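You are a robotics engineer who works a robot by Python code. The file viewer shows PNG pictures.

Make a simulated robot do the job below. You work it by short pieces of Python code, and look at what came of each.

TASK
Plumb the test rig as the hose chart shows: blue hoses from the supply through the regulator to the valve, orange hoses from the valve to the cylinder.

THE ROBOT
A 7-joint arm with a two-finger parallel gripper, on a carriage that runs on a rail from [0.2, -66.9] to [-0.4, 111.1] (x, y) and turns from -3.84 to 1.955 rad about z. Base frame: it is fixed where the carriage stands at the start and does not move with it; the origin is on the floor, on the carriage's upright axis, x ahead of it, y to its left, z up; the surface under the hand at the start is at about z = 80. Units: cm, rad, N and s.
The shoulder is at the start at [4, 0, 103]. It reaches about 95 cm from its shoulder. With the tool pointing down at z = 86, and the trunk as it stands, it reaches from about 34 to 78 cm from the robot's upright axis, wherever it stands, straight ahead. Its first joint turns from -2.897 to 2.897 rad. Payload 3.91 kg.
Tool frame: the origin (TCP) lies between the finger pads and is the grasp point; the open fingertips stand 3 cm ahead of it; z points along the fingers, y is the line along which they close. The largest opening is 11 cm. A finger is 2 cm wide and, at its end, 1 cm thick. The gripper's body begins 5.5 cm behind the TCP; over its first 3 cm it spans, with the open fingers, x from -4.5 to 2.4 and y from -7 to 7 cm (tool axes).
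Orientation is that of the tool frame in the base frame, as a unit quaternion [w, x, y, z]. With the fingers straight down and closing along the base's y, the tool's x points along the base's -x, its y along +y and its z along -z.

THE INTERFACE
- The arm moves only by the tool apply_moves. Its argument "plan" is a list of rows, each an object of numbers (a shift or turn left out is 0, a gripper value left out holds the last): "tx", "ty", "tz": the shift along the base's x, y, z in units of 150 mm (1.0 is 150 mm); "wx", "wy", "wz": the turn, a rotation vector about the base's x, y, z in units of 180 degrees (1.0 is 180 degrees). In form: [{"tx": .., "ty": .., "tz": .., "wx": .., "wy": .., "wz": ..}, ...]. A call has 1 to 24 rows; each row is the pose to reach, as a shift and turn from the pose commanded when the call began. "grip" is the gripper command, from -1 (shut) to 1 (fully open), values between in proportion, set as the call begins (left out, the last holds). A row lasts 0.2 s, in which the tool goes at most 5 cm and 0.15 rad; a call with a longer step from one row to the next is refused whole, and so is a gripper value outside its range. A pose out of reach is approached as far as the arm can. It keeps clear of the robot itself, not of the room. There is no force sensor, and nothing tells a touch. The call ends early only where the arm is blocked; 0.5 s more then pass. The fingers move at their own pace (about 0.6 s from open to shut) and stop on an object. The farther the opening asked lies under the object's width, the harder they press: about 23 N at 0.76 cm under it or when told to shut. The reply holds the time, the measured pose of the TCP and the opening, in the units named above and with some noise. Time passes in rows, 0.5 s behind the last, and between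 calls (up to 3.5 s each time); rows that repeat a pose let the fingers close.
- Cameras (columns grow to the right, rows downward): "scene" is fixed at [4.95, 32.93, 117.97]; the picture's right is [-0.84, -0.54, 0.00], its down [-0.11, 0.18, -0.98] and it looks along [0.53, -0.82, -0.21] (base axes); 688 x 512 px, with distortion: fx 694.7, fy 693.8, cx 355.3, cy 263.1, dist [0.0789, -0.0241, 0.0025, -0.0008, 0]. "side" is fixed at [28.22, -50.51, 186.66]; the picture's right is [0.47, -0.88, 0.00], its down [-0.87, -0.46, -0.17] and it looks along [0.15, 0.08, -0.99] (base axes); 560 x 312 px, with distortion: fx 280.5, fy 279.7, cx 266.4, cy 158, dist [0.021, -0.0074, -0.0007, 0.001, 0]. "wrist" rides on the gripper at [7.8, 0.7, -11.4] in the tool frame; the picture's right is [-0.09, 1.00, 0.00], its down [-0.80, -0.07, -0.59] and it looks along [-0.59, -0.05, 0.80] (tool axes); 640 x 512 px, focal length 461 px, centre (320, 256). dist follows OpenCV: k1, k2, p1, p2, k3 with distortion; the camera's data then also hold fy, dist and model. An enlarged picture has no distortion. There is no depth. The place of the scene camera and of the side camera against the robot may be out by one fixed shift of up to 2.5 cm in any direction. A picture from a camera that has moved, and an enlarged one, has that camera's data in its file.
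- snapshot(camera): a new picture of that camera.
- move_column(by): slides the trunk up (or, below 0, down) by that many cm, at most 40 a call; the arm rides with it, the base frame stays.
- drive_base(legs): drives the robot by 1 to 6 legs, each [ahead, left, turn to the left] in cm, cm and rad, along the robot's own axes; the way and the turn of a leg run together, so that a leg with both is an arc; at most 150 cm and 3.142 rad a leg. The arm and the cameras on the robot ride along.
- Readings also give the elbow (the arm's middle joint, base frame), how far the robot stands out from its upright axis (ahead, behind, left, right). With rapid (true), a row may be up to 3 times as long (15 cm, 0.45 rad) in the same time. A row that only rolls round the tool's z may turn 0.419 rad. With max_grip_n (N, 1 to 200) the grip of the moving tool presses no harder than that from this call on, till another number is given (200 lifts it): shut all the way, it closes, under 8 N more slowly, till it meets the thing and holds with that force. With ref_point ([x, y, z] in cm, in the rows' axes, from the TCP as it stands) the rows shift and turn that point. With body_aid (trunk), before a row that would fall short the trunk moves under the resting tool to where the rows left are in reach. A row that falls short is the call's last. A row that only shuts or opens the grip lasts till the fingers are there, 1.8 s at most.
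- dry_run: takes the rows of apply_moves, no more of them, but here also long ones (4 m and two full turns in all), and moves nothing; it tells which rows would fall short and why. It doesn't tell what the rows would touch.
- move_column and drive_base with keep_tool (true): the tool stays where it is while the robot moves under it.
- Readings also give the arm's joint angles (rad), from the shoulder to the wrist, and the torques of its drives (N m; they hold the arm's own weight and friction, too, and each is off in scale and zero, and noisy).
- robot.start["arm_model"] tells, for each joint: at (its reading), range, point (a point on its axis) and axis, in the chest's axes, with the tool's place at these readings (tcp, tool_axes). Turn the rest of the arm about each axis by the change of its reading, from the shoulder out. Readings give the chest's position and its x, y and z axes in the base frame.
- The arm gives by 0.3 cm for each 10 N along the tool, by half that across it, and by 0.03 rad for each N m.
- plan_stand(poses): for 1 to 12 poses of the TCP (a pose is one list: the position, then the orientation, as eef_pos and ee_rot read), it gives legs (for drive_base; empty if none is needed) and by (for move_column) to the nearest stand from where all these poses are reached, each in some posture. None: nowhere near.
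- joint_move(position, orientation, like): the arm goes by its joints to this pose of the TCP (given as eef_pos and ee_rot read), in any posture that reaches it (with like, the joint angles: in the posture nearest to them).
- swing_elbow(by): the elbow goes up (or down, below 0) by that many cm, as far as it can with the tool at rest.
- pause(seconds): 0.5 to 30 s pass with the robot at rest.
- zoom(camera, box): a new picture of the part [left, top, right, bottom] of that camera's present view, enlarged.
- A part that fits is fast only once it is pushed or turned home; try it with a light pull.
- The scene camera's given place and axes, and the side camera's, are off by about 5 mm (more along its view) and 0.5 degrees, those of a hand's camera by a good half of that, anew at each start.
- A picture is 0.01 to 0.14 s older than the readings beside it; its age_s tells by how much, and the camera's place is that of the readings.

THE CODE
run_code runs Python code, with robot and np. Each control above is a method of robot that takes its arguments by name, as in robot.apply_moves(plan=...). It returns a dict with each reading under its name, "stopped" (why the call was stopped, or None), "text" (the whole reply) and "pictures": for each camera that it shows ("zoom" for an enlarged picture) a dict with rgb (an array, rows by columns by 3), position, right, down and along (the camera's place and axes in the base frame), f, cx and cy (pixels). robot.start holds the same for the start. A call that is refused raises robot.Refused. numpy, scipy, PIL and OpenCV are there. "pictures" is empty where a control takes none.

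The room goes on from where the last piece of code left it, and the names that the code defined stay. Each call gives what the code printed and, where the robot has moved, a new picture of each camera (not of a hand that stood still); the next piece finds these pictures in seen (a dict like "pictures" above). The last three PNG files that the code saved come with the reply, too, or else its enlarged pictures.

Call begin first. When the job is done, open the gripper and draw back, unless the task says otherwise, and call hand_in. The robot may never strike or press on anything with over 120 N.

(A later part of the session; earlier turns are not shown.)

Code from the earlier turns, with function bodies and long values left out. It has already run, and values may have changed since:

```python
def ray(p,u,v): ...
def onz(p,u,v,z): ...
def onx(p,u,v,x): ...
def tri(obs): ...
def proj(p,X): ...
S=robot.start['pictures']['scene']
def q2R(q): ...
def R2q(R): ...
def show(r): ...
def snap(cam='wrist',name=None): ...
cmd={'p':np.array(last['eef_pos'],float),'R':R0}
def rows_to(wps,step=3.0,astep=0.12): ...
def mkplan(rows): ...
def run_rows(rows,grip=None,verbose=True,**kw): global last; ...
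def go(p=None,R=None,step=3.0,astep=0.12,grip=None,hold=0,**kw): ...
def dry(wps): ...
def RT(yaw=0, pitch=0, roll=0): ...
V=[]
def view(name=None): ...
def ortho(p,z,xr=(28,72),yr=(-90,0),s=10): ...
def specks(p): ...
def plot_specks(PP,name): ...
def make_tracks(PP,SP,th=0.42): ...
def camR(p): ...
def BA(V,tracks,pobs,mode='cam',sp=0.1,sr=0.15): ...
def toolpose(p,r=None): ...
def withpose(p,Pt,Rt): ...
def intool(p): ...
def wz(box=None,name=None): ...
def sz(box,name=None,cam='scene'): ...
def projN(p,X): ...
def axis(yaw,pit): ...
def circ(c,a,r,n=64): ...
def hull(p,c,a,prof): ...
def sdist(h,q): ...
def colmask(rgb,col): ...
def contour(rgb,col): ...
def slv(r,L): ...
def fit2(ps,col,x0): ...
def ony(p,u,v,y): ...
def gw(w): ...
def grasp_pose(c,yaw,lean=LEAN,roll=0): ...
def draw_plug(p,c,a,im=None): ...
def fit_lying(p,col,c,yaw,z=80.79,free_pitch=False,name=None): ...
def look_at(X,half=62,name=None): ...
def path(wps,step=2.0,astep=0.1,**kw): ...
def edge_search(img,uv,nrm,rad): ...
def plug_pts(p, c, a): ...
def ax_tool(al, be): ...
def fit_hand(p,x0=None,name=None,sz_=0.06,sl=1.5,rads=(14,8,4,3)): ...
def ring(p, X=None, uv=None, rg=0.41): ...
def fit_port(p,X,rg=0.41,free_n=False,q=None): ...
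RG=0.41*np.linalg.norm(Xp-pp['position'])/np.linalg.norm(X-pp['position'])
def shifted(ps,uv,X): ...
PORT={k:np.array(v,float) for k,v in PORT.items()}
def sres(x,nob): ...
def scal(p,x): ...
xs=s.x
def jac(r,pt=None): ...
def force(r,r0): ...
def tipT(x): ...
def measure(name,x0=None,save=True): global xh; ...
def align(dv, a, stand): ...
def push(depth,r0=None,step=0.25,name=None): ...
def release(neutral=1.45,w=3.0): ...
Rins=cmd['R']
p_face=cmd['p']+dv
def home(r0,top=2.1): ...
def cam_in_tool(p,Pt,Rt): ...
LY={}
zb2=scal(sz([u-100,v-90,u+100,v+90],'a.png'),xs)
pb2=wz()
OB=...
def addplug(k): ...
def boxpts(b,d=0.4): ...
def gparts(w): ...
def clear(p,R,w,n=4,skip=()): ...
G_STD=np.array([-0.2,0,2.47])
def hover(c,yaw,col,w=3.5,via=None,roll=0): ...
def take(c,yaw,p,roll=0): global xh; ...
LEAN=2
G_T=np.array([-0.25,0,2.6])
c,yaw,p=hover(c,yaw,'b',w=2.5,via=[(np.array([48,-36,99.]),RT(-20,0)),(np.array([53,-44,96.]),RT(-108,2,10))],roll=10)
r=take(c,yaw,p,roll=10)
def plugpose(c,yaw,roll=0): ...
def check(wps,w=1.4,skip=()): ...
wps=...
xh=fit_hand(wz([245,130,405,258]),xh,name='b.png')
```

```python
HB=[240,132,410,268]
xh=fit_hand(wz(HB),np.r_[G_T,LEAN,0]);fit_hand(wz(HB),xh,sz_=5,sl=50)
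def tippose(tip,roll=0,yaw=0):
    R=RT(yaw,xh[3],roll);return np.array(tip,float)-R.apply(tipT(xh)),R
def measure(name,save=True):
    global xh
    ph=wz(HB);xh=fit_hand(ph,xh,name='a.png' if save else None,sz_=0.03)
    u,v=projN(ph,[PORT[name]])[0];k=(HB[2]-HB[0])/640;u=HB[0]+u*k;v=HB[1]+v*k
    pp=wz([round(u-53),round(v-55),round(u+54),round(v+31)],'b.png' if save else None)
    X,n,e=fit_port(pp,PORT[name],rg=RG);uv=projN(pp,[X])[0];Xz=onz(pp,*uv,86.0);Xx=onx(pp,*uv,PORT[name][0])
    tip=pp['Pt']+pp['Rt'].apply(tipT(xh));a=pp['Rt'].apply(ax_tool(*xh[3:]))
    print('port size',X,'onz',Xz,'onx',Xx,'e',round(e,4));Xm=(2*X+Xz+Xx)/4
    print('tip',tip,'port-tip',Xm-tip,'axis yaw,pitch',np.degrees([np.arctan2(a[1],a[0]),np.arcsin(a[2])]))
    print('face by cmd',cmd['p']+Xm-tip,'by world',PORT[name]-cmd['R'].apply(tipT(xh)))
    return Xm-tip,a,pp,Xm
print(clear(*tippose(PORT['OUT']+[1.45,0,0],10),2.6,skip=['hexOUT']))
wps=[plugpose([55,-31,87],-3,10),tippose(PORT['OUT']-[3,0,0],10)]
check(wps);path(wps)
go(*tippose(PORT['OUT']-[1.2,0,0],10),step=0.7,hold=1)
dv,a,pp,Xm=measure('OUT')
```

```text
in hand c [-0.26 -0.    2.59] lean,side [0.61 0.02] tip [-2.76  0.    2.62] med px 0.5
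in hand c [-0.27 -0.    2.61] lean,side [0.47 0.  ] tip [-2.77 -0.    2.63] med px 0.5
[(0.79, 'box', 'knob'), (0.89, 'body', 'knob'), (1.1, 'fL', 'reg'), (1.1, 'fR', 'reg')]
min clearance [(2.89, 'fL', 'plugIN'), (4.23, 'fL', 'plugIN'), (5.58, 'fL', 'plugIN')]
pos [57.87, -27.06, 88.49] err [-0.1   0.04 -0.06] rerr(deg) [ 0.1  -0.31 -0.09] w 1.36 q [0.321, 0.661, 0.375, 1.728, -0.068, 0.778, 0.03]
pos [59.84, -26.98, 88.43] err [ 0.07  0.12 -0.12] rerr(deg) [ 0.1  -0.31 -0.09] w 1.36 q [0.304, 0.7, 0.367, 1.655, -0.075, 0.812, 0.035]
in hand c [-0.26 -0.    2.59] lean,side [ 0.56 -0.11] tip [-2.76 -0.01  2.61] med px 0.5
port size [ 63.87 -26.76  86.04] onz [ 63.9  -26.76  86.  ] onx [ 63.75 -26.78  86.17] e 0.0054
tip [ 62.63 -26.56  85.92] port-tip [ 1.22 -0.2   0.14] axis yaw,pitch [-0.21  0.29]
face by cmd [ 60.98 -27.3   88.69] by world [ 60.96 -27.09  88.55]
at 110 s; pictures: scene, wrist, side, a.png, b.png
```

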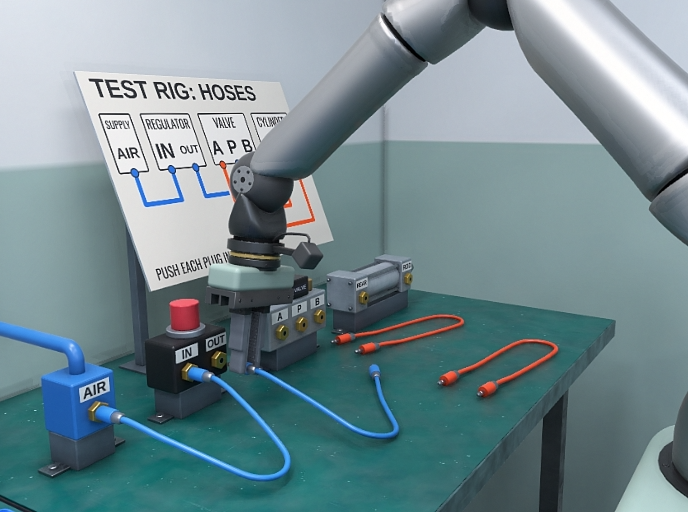

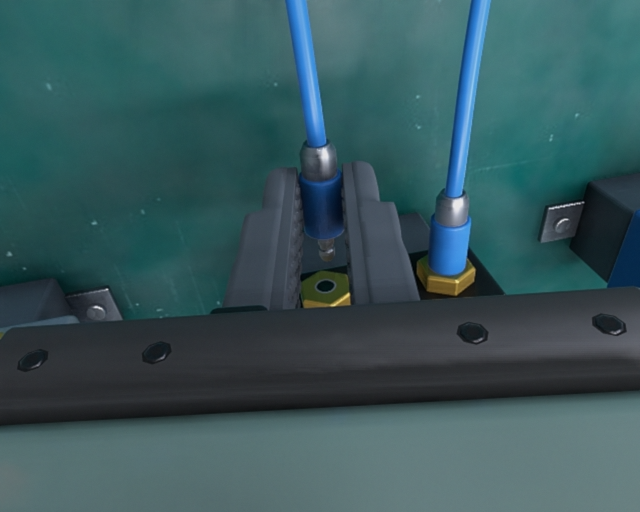

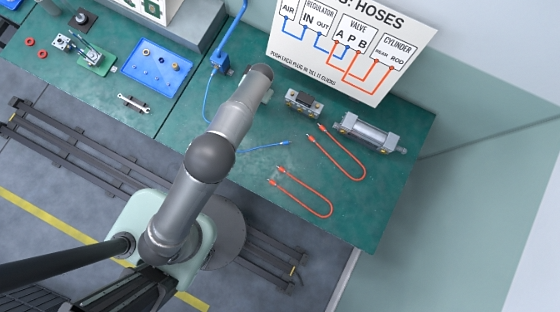

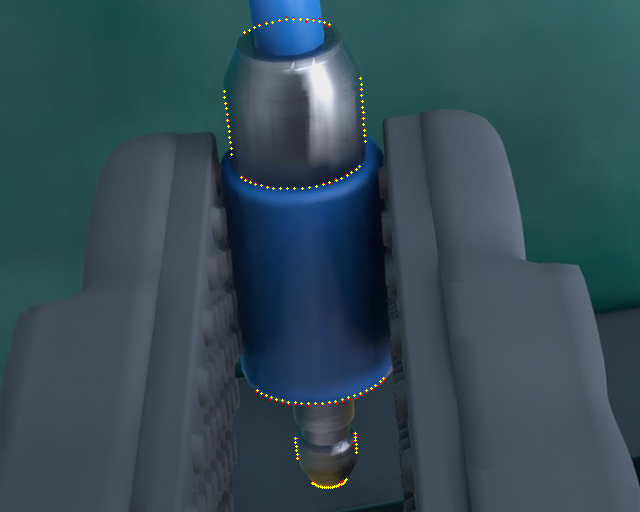

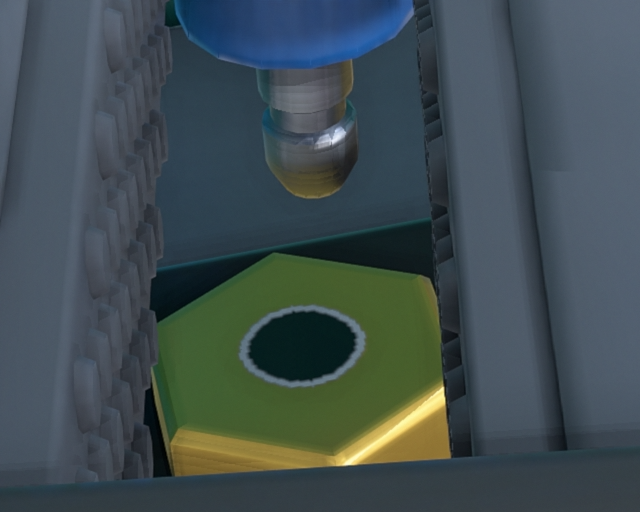

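```python
def lineup(name,dv):
    global p_face,Rins
    Rins=cmd['R'];fs=[cmd['p']+dv]
    for st in (1.1,0.95):
        go(np.mean(fs,0)-[st,0,0],Rins,step=0.5,hold=1,verbose=False)
        dv,a,pp,Xm=measure(name,save=False);fs.append(cmd['p']+dv)
    fs=np.array(fs);p_face=np.average(fs,0,weights=[1,1.5,2]);print('faces',fs,'->',p_face)
    assert np.abs(fs-p_face).max()<0.3
def start():
    r0=push(-0.3)
    r=push(0.15,r0);wz([274,204,381,290],'a.png')
    r=push(0.55,r0);wz([274,204,381,290],'b.png')
    return r0,force(r,r0)
lineup('OUT',dv)
r0,F=start()
```

```text
in hand c [-0.26 -0.    2.59] lean,side [ 0.52 -0.07] tip [-2.76 -0.01  2.61] med px 0.5
port size [ 63.82 -26.7   85.97] onz [ 63.79 -26.7   86.  ] onx [ 63.75 -26.71  86.05] e 0.0054
tip [ 62.69 -26.69  86.05] port-tip [ 1.11 -0.01 -0.05] axis yaw,pitch [-0.16  0.31]
face by cmd [ 60.99 -27.31  88.64] by world [ 60.96 -27.09  88.54]
in hand c [-0.26 -0.    2.58] lean,side [ 0.5  -0.02] tip [-2.76 -0.    2.61] med px 0.5
port size [ 63.8  -26.73  86.06] onz [ 63.85 -26.72  86.  ] onx [ 63.75 -26.74  86.12] e 0.0054
tip [ 62.74 -26.79  86.14] port-tip [ 1.06  0.06 -0.09] axis yaw,pitch [-0.09  0.36]
face by cmd [ 61.1  -27.25  88.58] by world [ 60.96 -27.09  88.54]
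faces [[ 60.98 -27.3   88.69]
 [ 60.99 -27.31  88.64]
 [ 61.1  -27.25  88.58]] -> [ 61.04 -27.28  88.62]
depth cmd -0.3 meas [-0.37 -0.08 -0.15] F None w 1.36 [0.77, -20.81, 2.39, -6.78, 0.11, 0.01, -0.08]
depth cmd 0.15 meas [-0.03  0.05 -0.12] F [0.11 0.09 0.37] w 1.36 [0.3, -21.08, 2.11, -7.0, 0.09, 0.01, 0.01]
depth cmd 0.55 meas [ 0.32  0.24 -0.21] F [ 3.41  0.4  -0.28] w 1.36 [0.26, -21.06, 2.43, -8.53, 0.07, -0.63, 0.05]
at 113 s; pictures: scene, wrist, side, a.png, b.png
```

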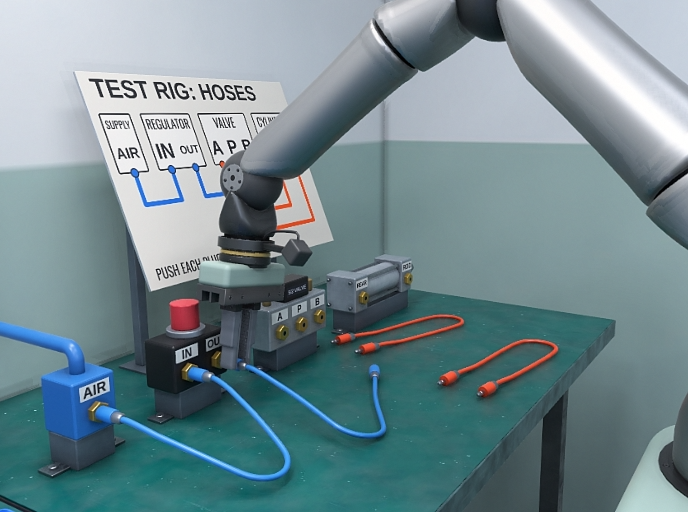

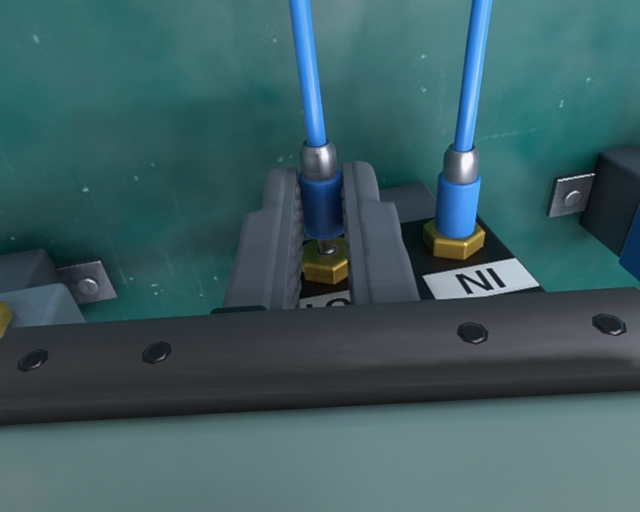

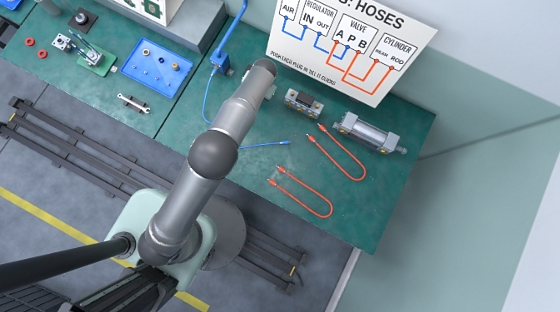

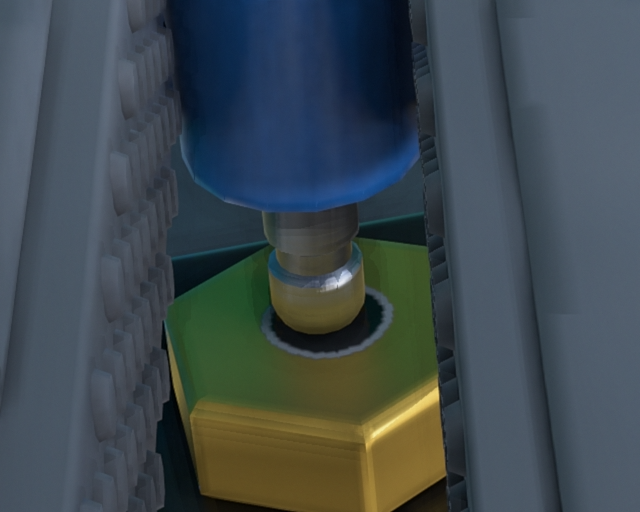

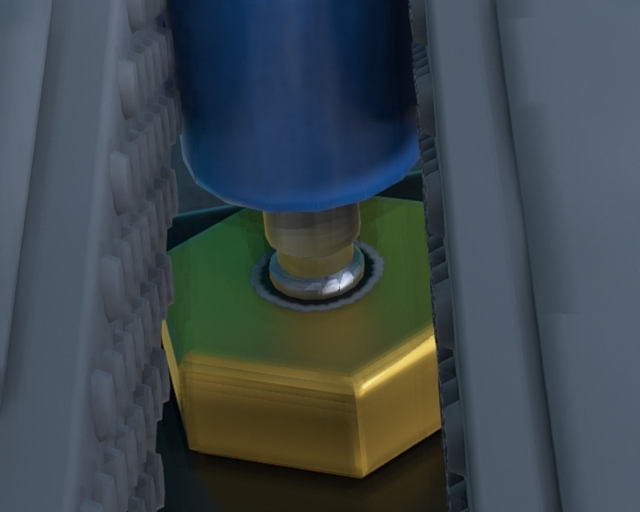

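```python
def home(r0,top=2.15):
    for d in (1.0,1.4,1.75,top):
        r=push(d,r0);F=force(r,r0)
        if np.linalg.norm(F)>28: print('high force, stop');return
    wz([274,200,381,286],'a.png')
    r=push(1.5,r0);F=force(r,r0)
    n=1.5-F[0]/28.;print('neutral',n)
    r=push(round(n-0.36,2),r0);wz([274,200,381,286],'b.png')
    return n
n=home(r0)
```

```text
depth cmd 1.0 meas [ 0.75  0.12 -0.07] F [ 4.67 -0.03 -0.96] w 1.36 [0.39, -20.92, 2.0, -8.95, -0.02, -0.9, 0.05]
depth cmd 1.4 meas [ 0.84  0.05 -0.08] F [10.19 -0.44 -0.97] w 1.36 [1.3, -21.85, 2.38, -11.03, -0.03, -2.29, -0.02]
depth cmd 1.75 meas [ 1.24 -0.03 -0.14] F [ 9.59  0.42 -0.2 ] w 1.36 [0.28, -22.3, 2.52, -10.85, 0.0, -2.18, -0.03]
depth cmd 2.15 meas [ 1.43  0.1  -0.2 ] F [18.1   0.28 -0.69] w 1.38 [0.66, -23.32, 2.72, -14.44, -0.07, -4.1, -0.01]
depth cmd 1.5 meas [ 1.39  0.1  -0.23] F [ 3.28 -0.35 -1.25] w 1.37 [1.11, -20.75, 2.22, -7.64, -0.03, -0.81, 0.02]
neutral 1.3830292339285397
depth cmd 1.02 meas [ 1.38  0.11 -0.12] F [-8.96 -0.84  2.37] w 1.37 [1.2, -20.79, 2.07, -3.48, 0.11, 1.99, 0.0]
at 118 s; pictures: scene, wrist, side, a.png, b.png
```

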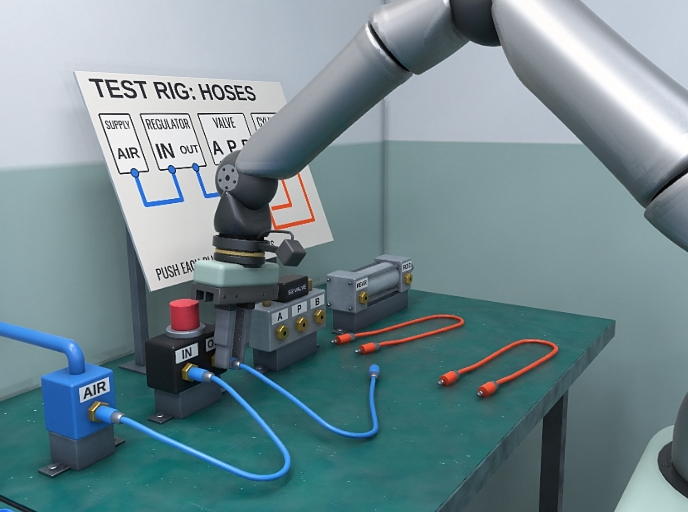

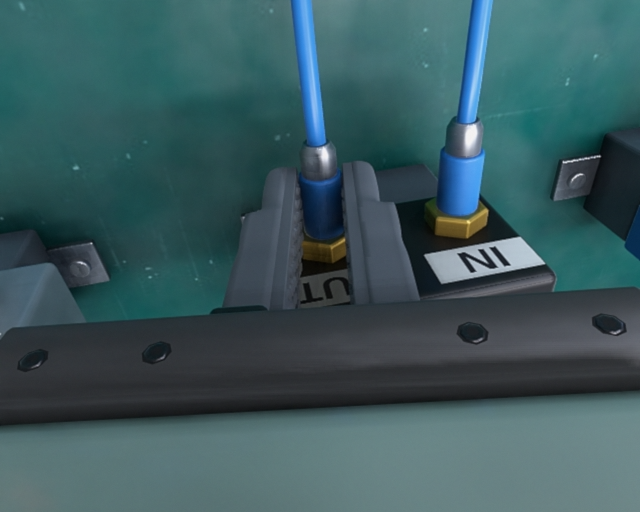

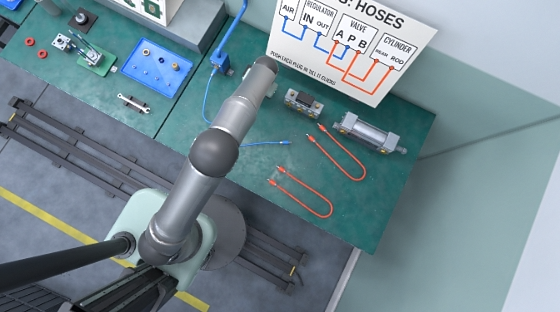

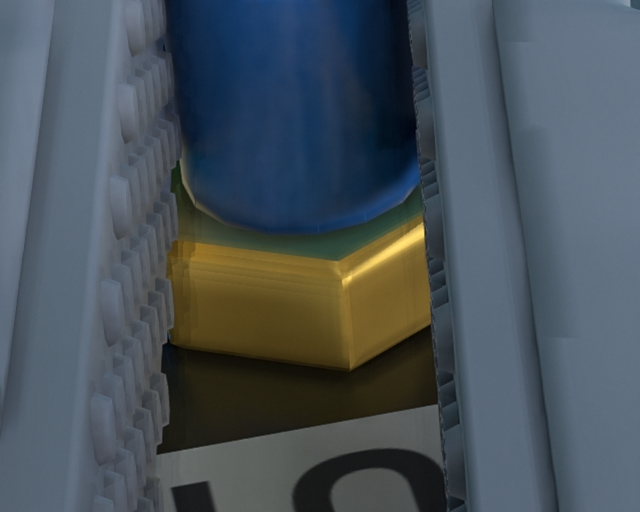

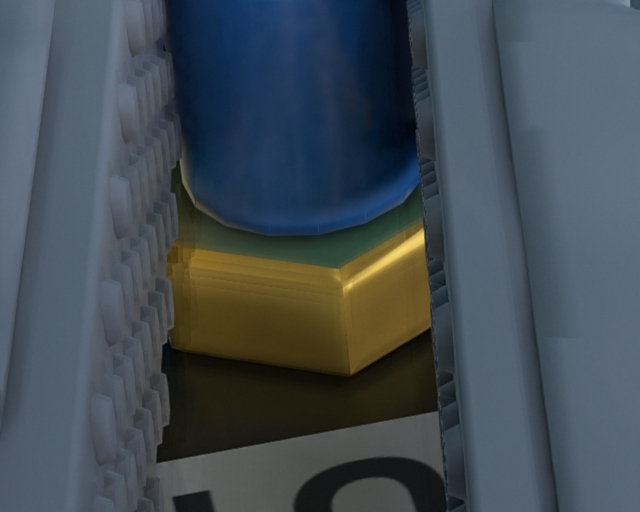

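```python
def release(neutral=1.45,w=2.7):
    go(p_face+[neutral,0,0],Rins,step=0.3,verbose=False)
    go(grip=gw(w),hold=2,verbose=False)
    up=-cmd['R'].apply([0,0,1]);up[0]=0
    path([(cmd['p']+[-0.8,0,0]+up*2.5,cmd['R']),(cmd['p']+[-5,0,0]+up*7,cmd['R'])],step=1.5)
release(n+0.05);addplug('OUT')
sz([150,320,285,420],'c.png')
zs=scal(sz([317,330,432,416]),xs)
c,yaw=fit_lying(zs,'b',onz(scal(S,xs),375,371,80.75),-45,z=80.75,name='b.png')
```

```text
pos [57.3, -28.46, 95.42] err [-0.17  0.04 -0.1 ] rerr(deg) [-0.02 -0.08 -0.07] w 2.67 q [0.377, 0.55, 0.412, 1.7, -0.042, 0.922, 0.005]
plug [ 52.09 -44.95  80.75] yaw,pitch [-61.02   0.  ] n 98 rms 0.69
at 121 s; pictures: scene, wrist, side, c.png, b.png
```

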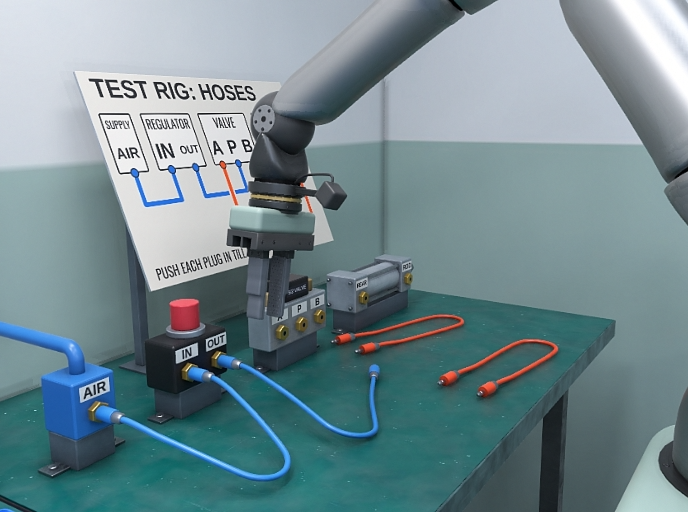

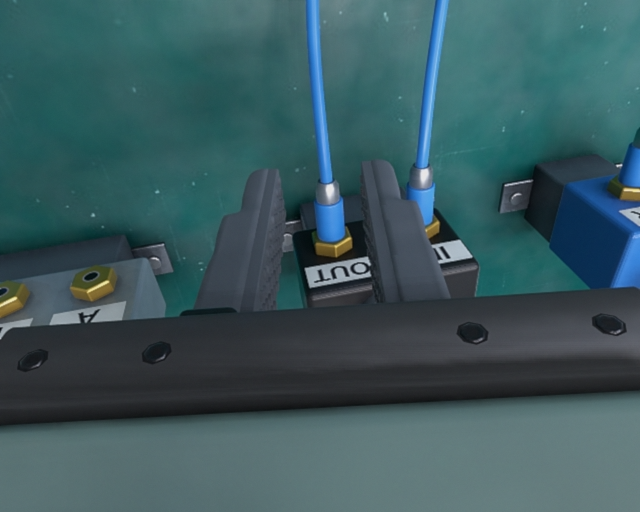

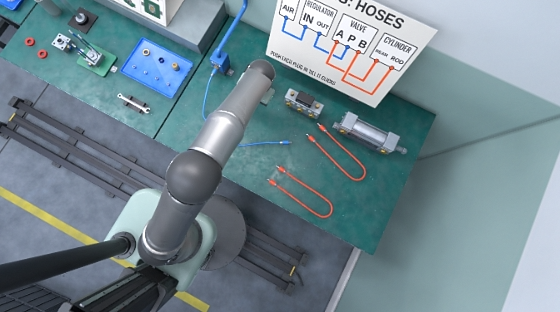

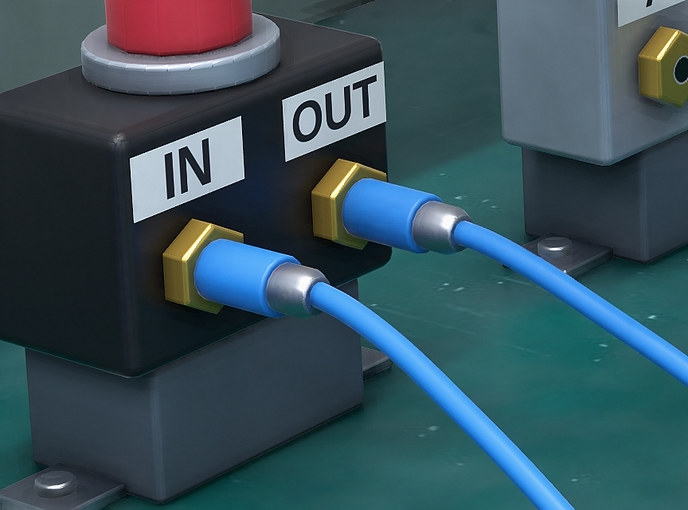

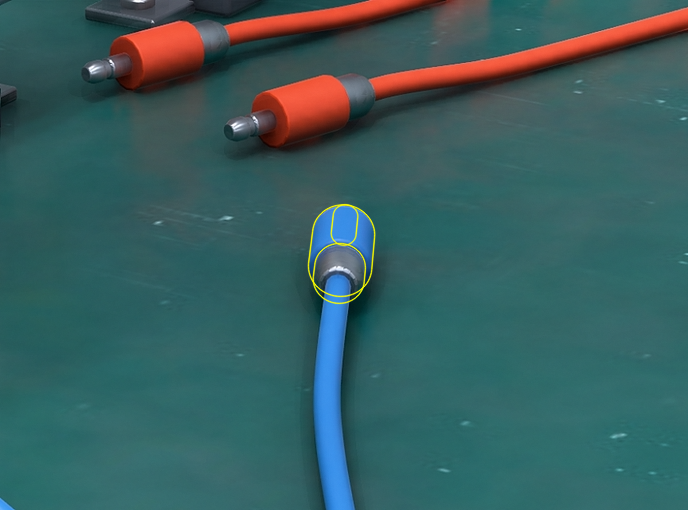

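```python
LEAN=10;G_T=G_STD.copy()
c,yaw,p=hover(c,yaw,'b',w=3.2,via=[(np.array([53,-34,95.5]),RT(-25,8,4))])
```

```text
9 [(9.1, 'fL', 'table'), (9.1, 'fR', 'table'), (9.25, 'fL', 'hexP')]
6 [(6.1, 'fL', 'table'), (6.1, 'fR', 'table'), (8.28, 'body', 'sol')]
4 [(4.1, 'fL', 'table'), (4.1, 'fR', 'table'), (7.89, 'body', 'valve')]
2.5 [(2.6, 'fL', 'table'), (2.6, 'fR', 'table'), (7.4, 'body', 'valve')]
0 [(0.1, 'fL', 'table'), (0.1, 'fR', 'table'), (6.64, 'body', 'hexP')]
pos [51.5, -44.47, 92.16] err [-0.29 -0.07  0.01] rerr(deg) [ 0.23 -0.13 -0.02] w 3.15 q [0.236, 0.447, -0.052, 1.927, -0.162, 0.649, 0.909]
pos [51.68, -44.18, 85.63] err [-0.11  0.22 -0.02] rerr(deg) [0.03 0.   0.12] w 3.15 q [0.215, 0.572, -0.073, 1.955, -0.175, 0.499, 0.939]
plug [ 52.09 -44.98  80.75] yaw,pitch [-60.79   0.01] n 300 rms 1.57
at 125 s; pictures: scene, wrist, side, a.png
```

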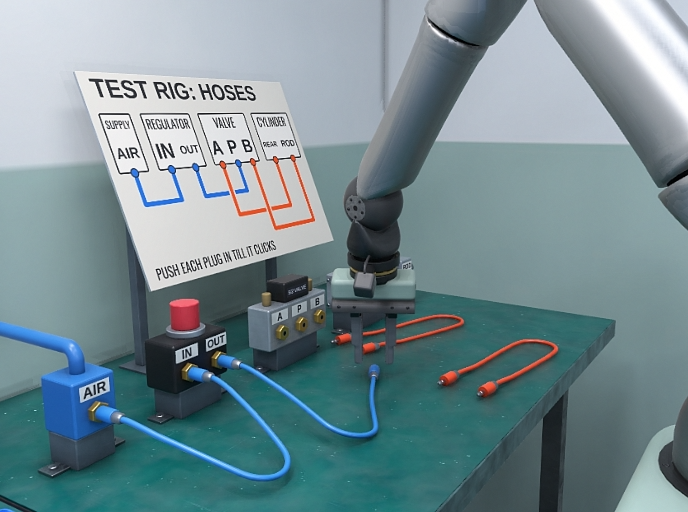

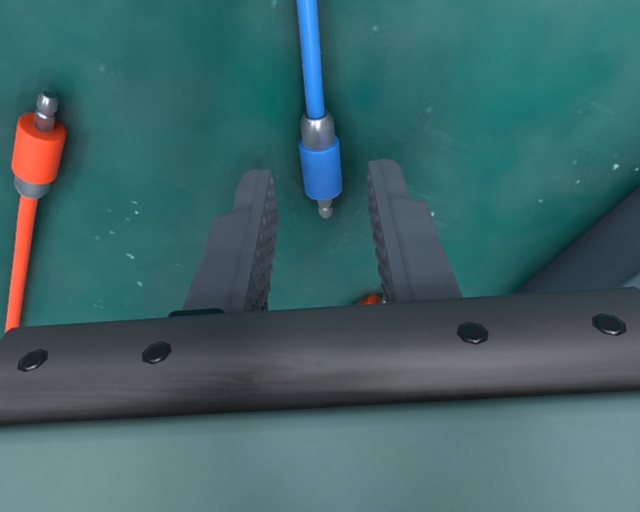

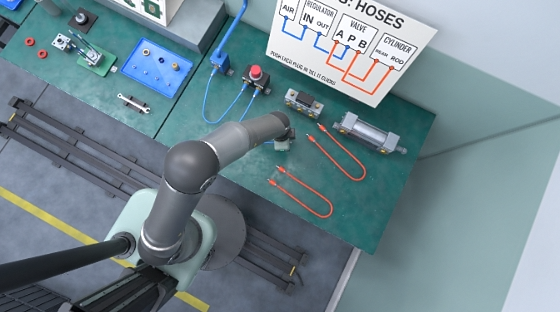

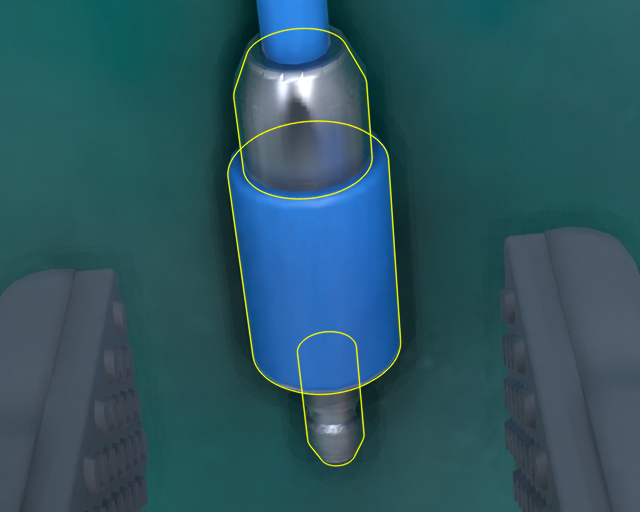

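```python
r=take(c,yaw,p)
assert 1.15<r['width']<1.5
wps=[(cmd['p']+[0,0,3],cmd['R']),plugpose([54,-44.5,86],-35),plugpose([57,-44.1,86.2],0)]
check(wps);path(wps)
xh=fit_hand(wz(HB),xh)
print(clear(*tippose(PORT['P']+[1.45,0,0]),2.7,skip=['hexP']))
go(*tippose(PORT['P']-[1.3,0,0]),step=0.9,hold=1)
dv,a,pp,Xm=measure('P')
```

```text
shift [ 0.13 -0.22 -2.47]
pos [51.69, -44.44, 83.13] err [-0.22  0.18 -0.05] rerr(deg) [ 0.08  0.1  -0.12] w 3.15 q [0.229, 0.625, -0.058, 1.95, -0.202, 0.454, 0.967]
pos [51.72, -44.39, 83.13] err [-0.19  0.23 -0.05] rerr(deg) [ 0.24  0.14 -0.12] w 1.38 q [0.229, 0.625, -0.058, 1.948, -0.202, 0.457, 0.967]
in hand c [-0.14  0.    2.43] lean,side [ 9.21 -0.02] tip [-2.61  0.    2.83] med px 0.5
min clearance [(3.13, 'fL', 'table'), (3.57, 'fL', 'table'), (4.02, 'fL', 'table')]
pos [56.31, -43.79, 88.5] err [-0.06  0.31 -0.1 ] rerr(deg) [ 0.  -0.1 -0. ] w 1.42 q [0.597, 0.609, 0.372, 1.822, -0.284, 0.59, -0.084]
in hand c [-0.14  0.    2.41] lean,side [ 9.24 -0.26] tip [-2.6  -0.01  2.81] med px 0.5
[(0.92, 'fL', 'valve'), (0.92, 'fR', 'valve'), (1.15, 'fL', 'hexA'), (1.17, 'fR', 'hexB')]
pos [59.48, -43.98, 88.22] err [ 0.05  0.11 -0.14] rerr(deg) [ 0.23 -0.28  0.02] w 1.42 q [0.574, 0.681, 0.384, 1.703, -0.312, 0.656, -0.054]
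in hand c [-0.13  0.    2.41] lean,side [ 9.25 -0.26] tip [-2.6  -0.01  2.81] med px 0.5
port size [ 63.88 -44.19  86.03] onz [ 63.92 -44.19  86.  ] onx [ 63.75 -44.18  86.15] e 0.0055
tip [ 62.45 -43.93  85.91] port-tip [ 1.41 -0.26  0.14] axis yaw,pitch [-0.23  0.3 ]
face by cmd [ 60.84 -44.35  88.5 ] by world [ 60.73 -44.09  88.36]
at 132 s; pictures: scene, wrist, side, a.png, b.png
```

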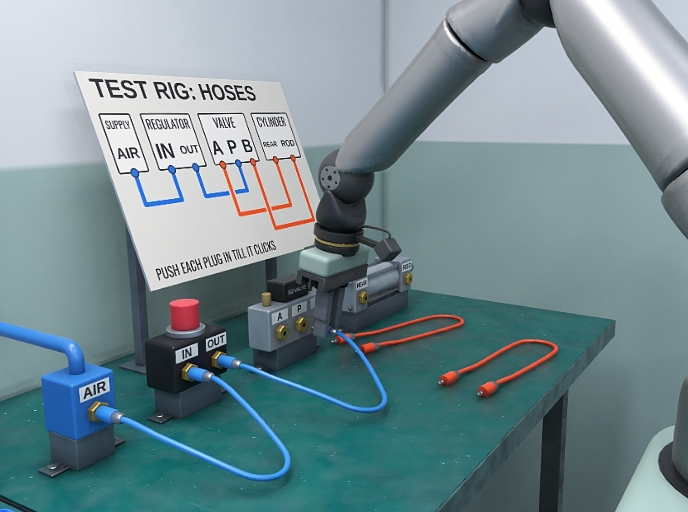

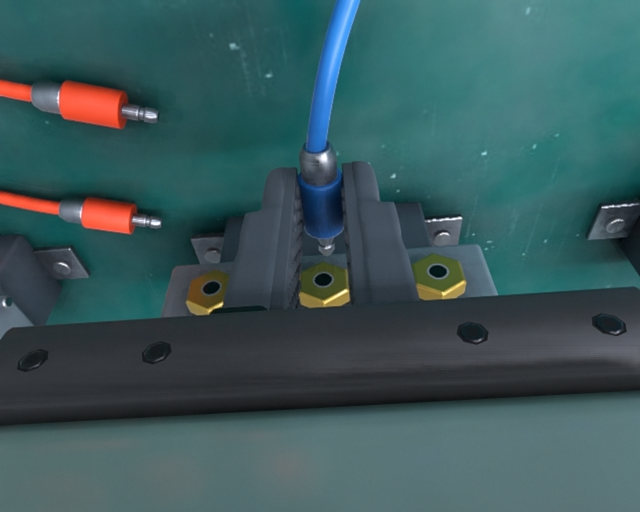

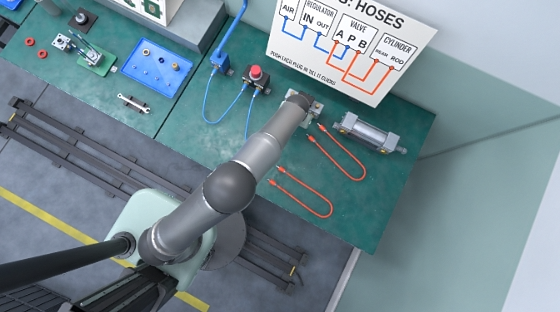

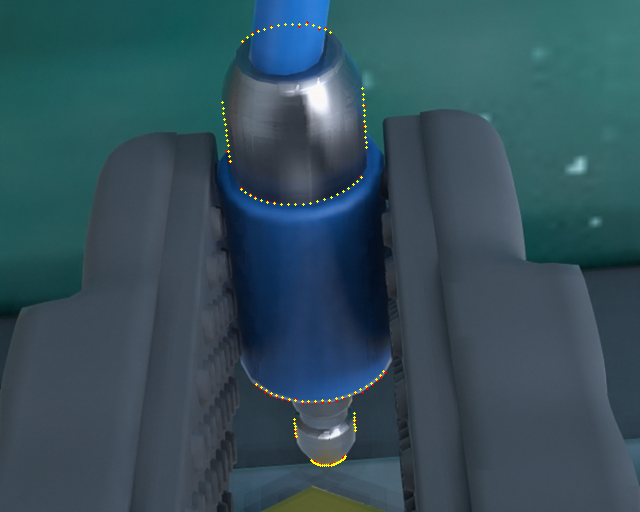

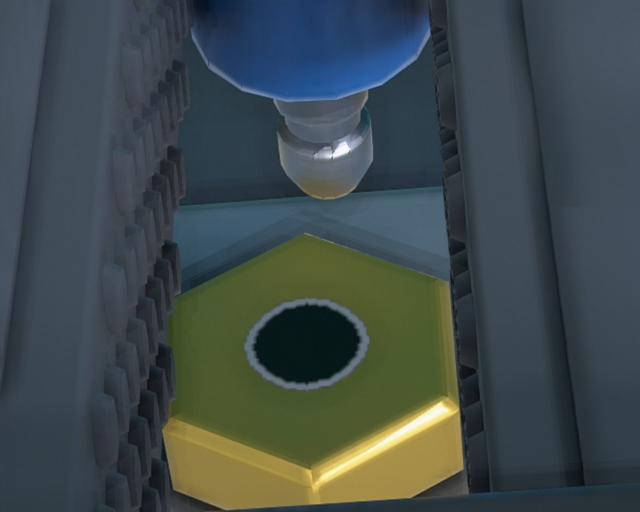

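```python
lineup('P',dv)
r0,F=start()
```

```text
in hand c [-0.13  0.    2.41] lean,side [ 9.27 -0.26] tip [-2.6  -0.01  2.81] med px 0.5
port size [ 63.82 -44.12  86.03] onz [ 63.86 -44.12  86.  ] onx [ 63.75 -44.11  86.1 ] e 0.0055
tip [ 62.61 -44.08  86.05] port-tip [ 1.2  -0.03 -0.01] axis yaw,pitch [-0.25  0.24]
face by cmd [ 60.94 -44.38  88.49] by world [ 60.74 -44.09  88.36]
in hand c [-0.13  0.    2.4 ] lean,side [ 9.25 -0.23] tip [-2.59 -0.01  2.81] med px 0.5
port size [ 63.83 -44.16  85.92] onz [ 63.75 -44.16  86.  ] onx [ 63.75 -44.16  86.  ] e 0.0055
tip [ 62.91 -44.18  85.9 ] port-tip [0.88 0.02 0.06] axis yaw,pitch [-0.26 -0.11]
face by cmd [ 60.82 -44.35  88.55] by world [ 60.74 -44.09  88.35]
faces [[ 60.84 -44.35  88.5 ]
 [ 60.94 -44.38  88.49]
 [ 60.82 -44.35  88.55]] -> [ 60.86 -44.36  88.52]
depth cmd -0.3 meas [-0.46  0.31 -0.16] F None w 1.42 [0.57, -20.78, 2.08, -6.73, -0.14, -0.15, -0.01]
depth cmd 0.15 meas [ 0.08  0.21 -0.02] F [ 0.45  0.4  -0.11] w 1.42 [0.4, -20.49, 2.57, -7.28, -0.04, -0.05, -0.07]
depth cmd 0.55 meas [ 0.45  0.16 -0.02] F [ 3.74 -0.78 -1.04] w 1.42 [0.18, -20.61, 2.06, -8.5, -0.21, -0.78, 0.06]
at 136 s; pictures: scene, wrist, side, a.png, b.png
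```

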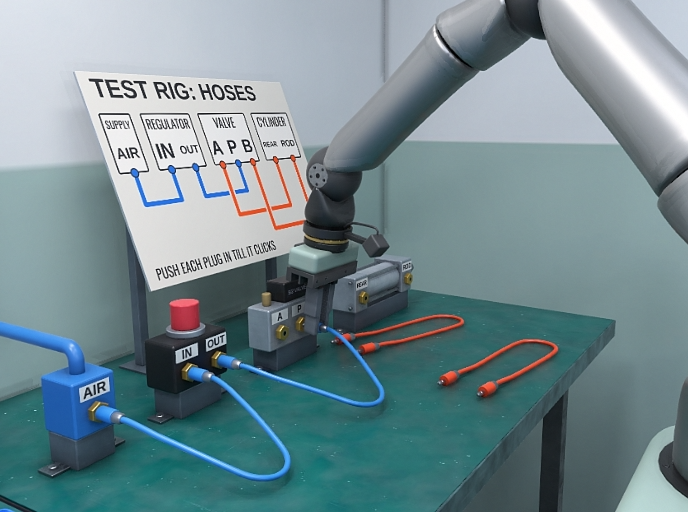

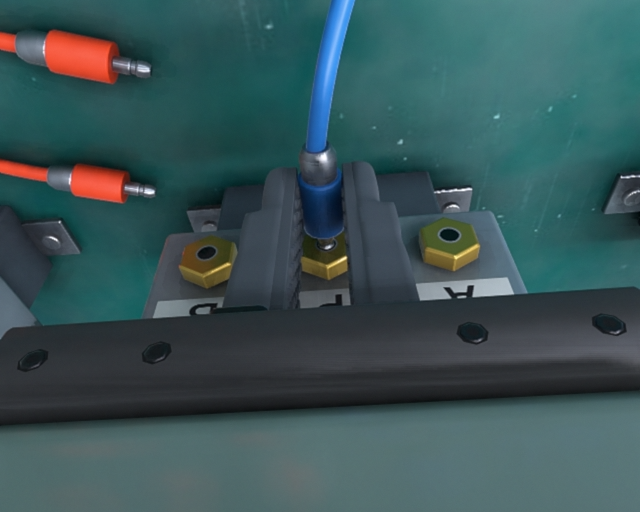

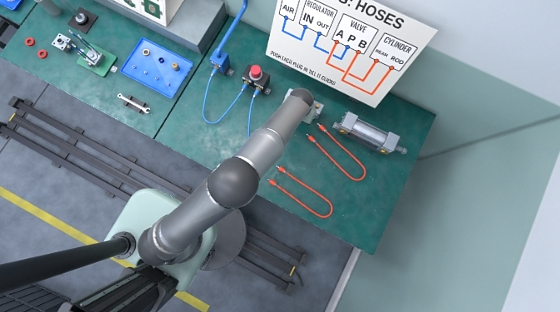

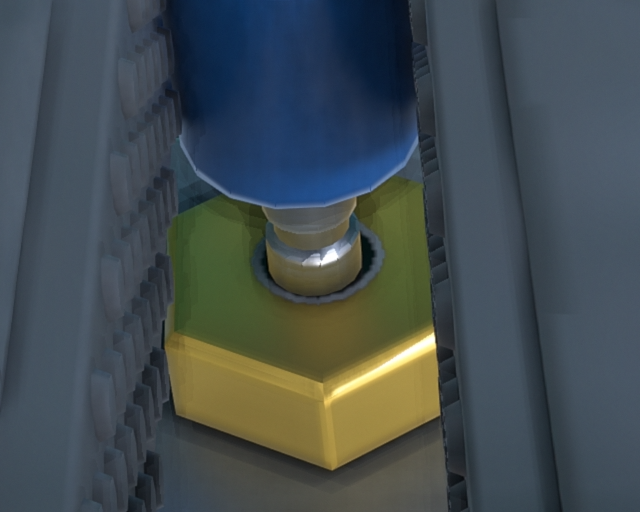

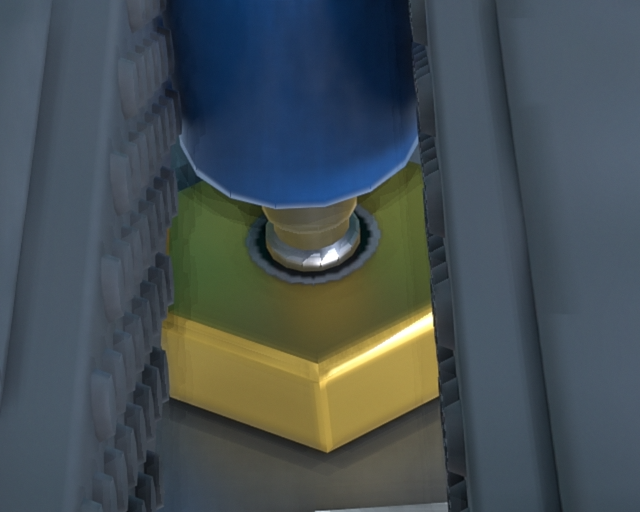

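```python
n=home(r0,top=2.1)
```

```text
depth cmd 1.0 meas [ 0.73  0.18 -0.1 ] F [ 4.3  -1.8   0.65] w 1.42 [1.54, -21.81, 2.49, -9.02, -0.26, -1.17, 0.0]
depth cmd 1.4 meas [ 0.87  0.16 -0.09] F [ 9.8  -2.88 -0.04] w 1.37 [1.18, -22.19, 2.64, -11.48, -0.26, -2.3, 0.0]
depth cmd 1.75 meas [ 1.3   0.21 -0.13] F [ 9.67 -1.76  0.83] w 1.37 [-0.03, -22.77, 2.87, -11.28, -0.32, -2.33, 0.05]
depth cmd 2.1 meas [ 1.35  0.21 -0.12] F [15.17 -2.46 -0.99] w 1.37 [-0.22, -22.48, 3.52, -13.04, -0.33, -3.5, -0.05]
depth cmd 1.5 meas [ 1.32  0.2  -0.14] F [ 0.61 -2.04  4.01] w 1.37 [1.88, -23.36, 1.71, -8.65, -0.38, -0.47, 0.05]
neutral 1.4783808202631055
depth cmd 1.12 meas [ 1.3   0.21 -0.17] F [-7.26 -0.97  4.19] w 1.37 [2.31, -22.29, 0.73, -5.32, -0.32, 1.28, 0.02]
at 141 s; pictures: scene, wrist, side, a.png, b.png
```

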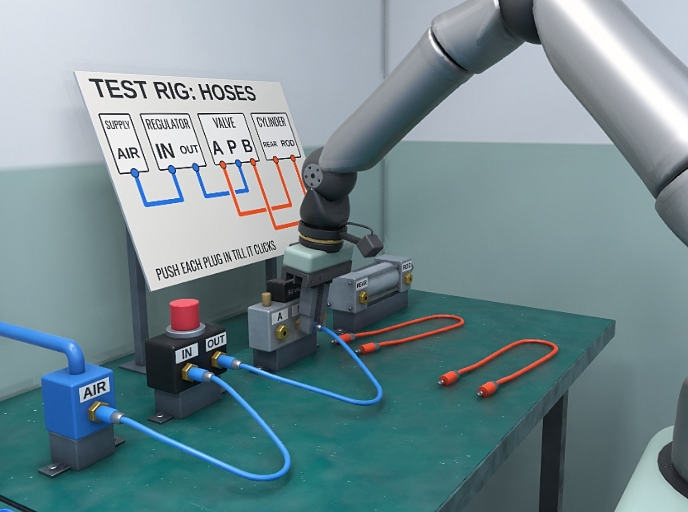

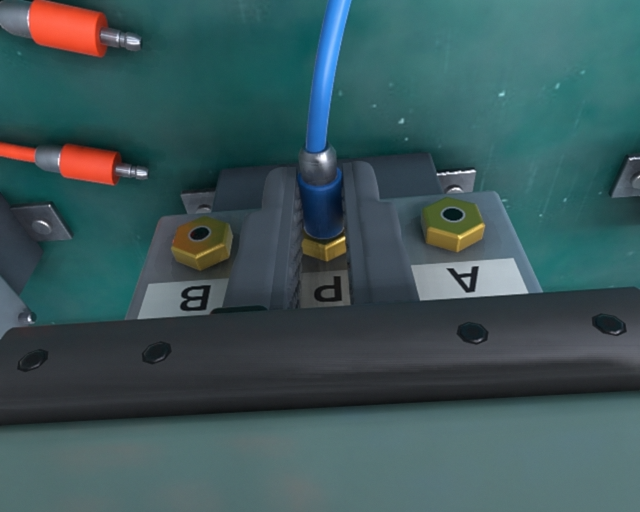

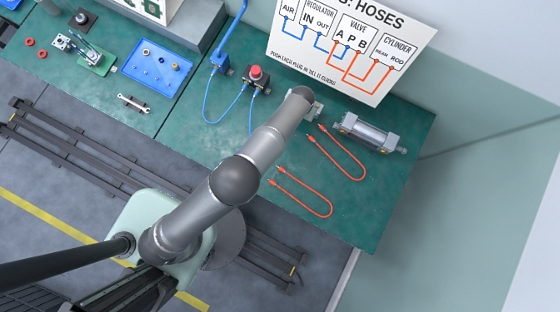

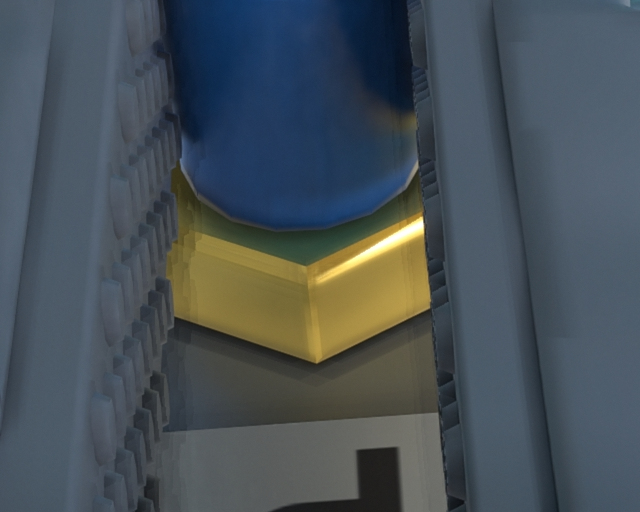

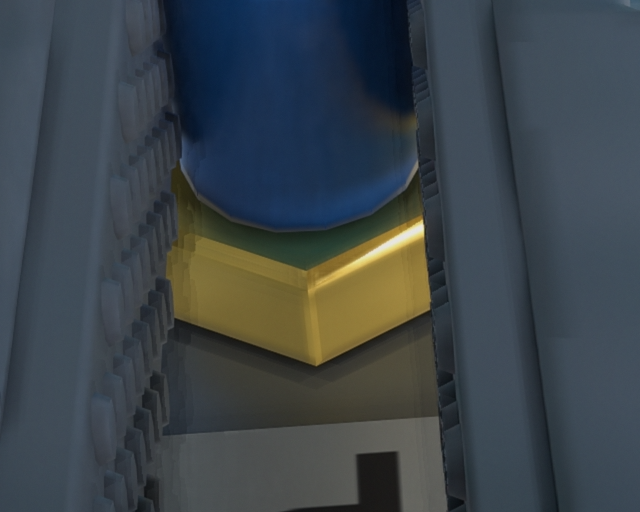

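```python
release(n+0.03);addplug('P')
go([54,-55,97],RT(0,15))
pv=wz(None);pz1=wz([170,90,470,330],'a.png')
zs=scal(sz([290,262,405,348],'b.png'),xs)
zt=cam_in_tool(zb2,pb2['Pt'],pb2['Rt'])
print('box front corners',[onx(zt,*uv,-4.5) for uv in [(233,292),(284,303),(233,205),(284,208)]])
```

```text
pos [57.27, -44.39, 95.17] err [-0.1  -0.03 -0.26] rerr(deg) [ 0.01  0.18 -0.11] w 2.67 q [0.627, 0.538, 0.421, 1.724, -0.239, 0.778, -0.117]
pos [54.02, -55.03, 96.85] err [ 0.02 -0.03 -0.15] rerr(deg) [-0.14  0.07  0.21] w 2.67 q [0.908, 0.522, 0.49, 1.731, -0.175, 0.716, -0.386]
box front corners [array([-4.5 , -1.33, -5.98]), array([-4.5 ,  1.7 , -5.92]), array([-4.5 , -1.23, -9.36]), array([-4.5 ,  1.77, -9.51])]
at 146 s; pictures: scene, wrist, side, a.png, b.png
```

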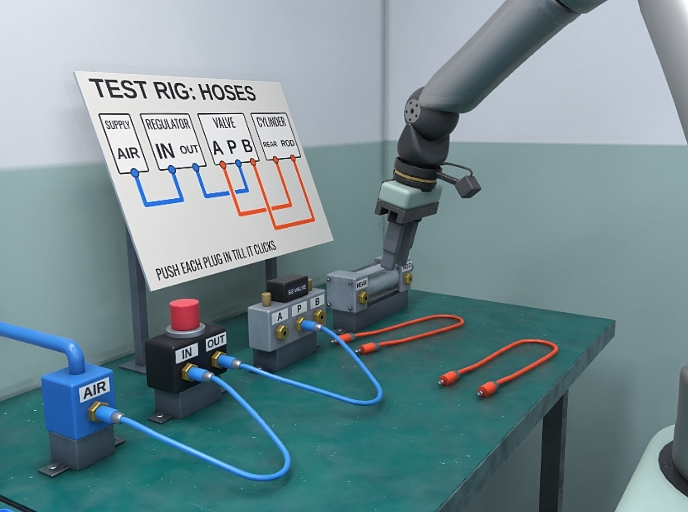

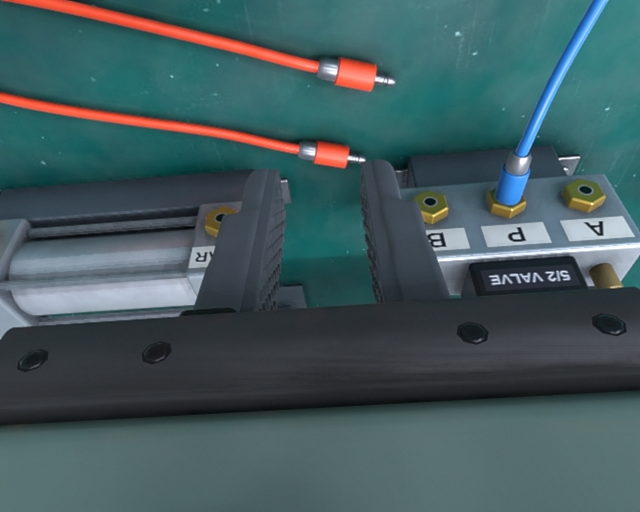

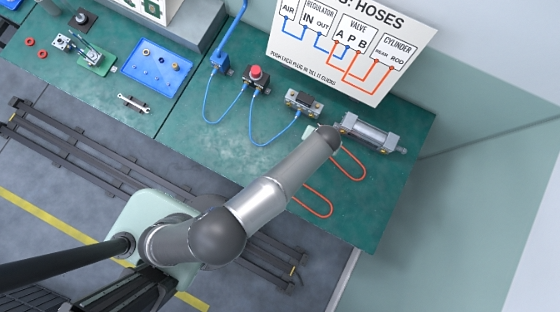

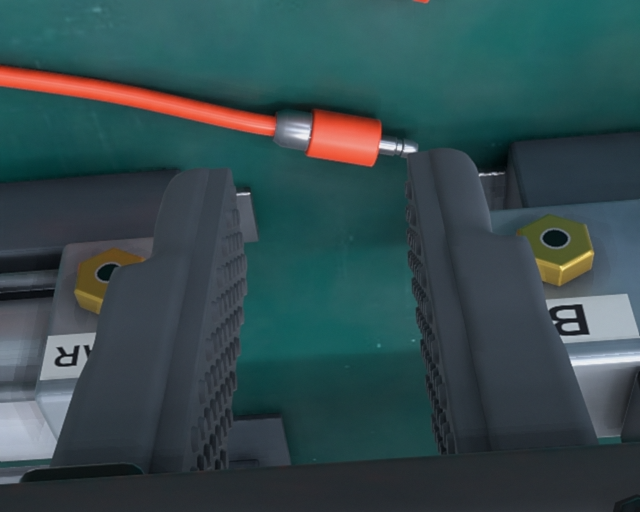

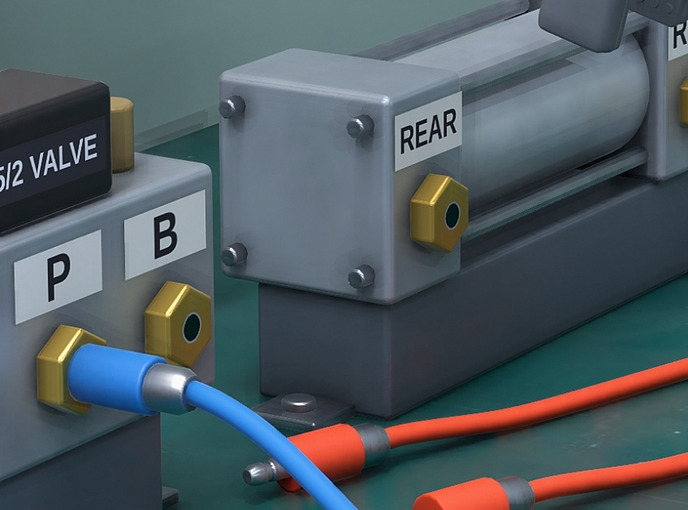

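```python
xf=64.55
print('cyl cap',onx(zs,392,96,xf),onx(zs,461,74,xf),onx(zs,392,303,xf));yc=onx(zs,392,96,xf)[1]
print('cap back top',ony(zs,221,72,yc),'nut',ony(zs,354,128,yc+0.5))
print('valve corner',onx(zs,212,166,xf),'silencer',onx(zs,122,101,66.5),'sol',onx(zs,109,87,65.3))
print('wrist: cyl',onx(V[2],335,229,xf),onx(V[2],331,166,xf),'valve',onx(V[1],226,236,xf))
```

```text
cyl cap [ 64.55 -59.53  89.86] [ 64.55 -63.2   89.75] [ 64.55 -59.48  83.83]
cap back top [ 70.41 -59.53  89.82] nut [ 65.5  -59.03  88.92]
valve corner [ 64.55 -50.77  89.78] silencer [ 66.5  -49.49  91.56] sol [ 65.3  -47.33  92.53]
wrist: cyl [ 64.55 -59.4   89.7 ] [ 64.55 -59.4   83.99] valve [ 64.55 -50.88  89.86]
at 146 s; pictures: none, as the robot has not moved
```

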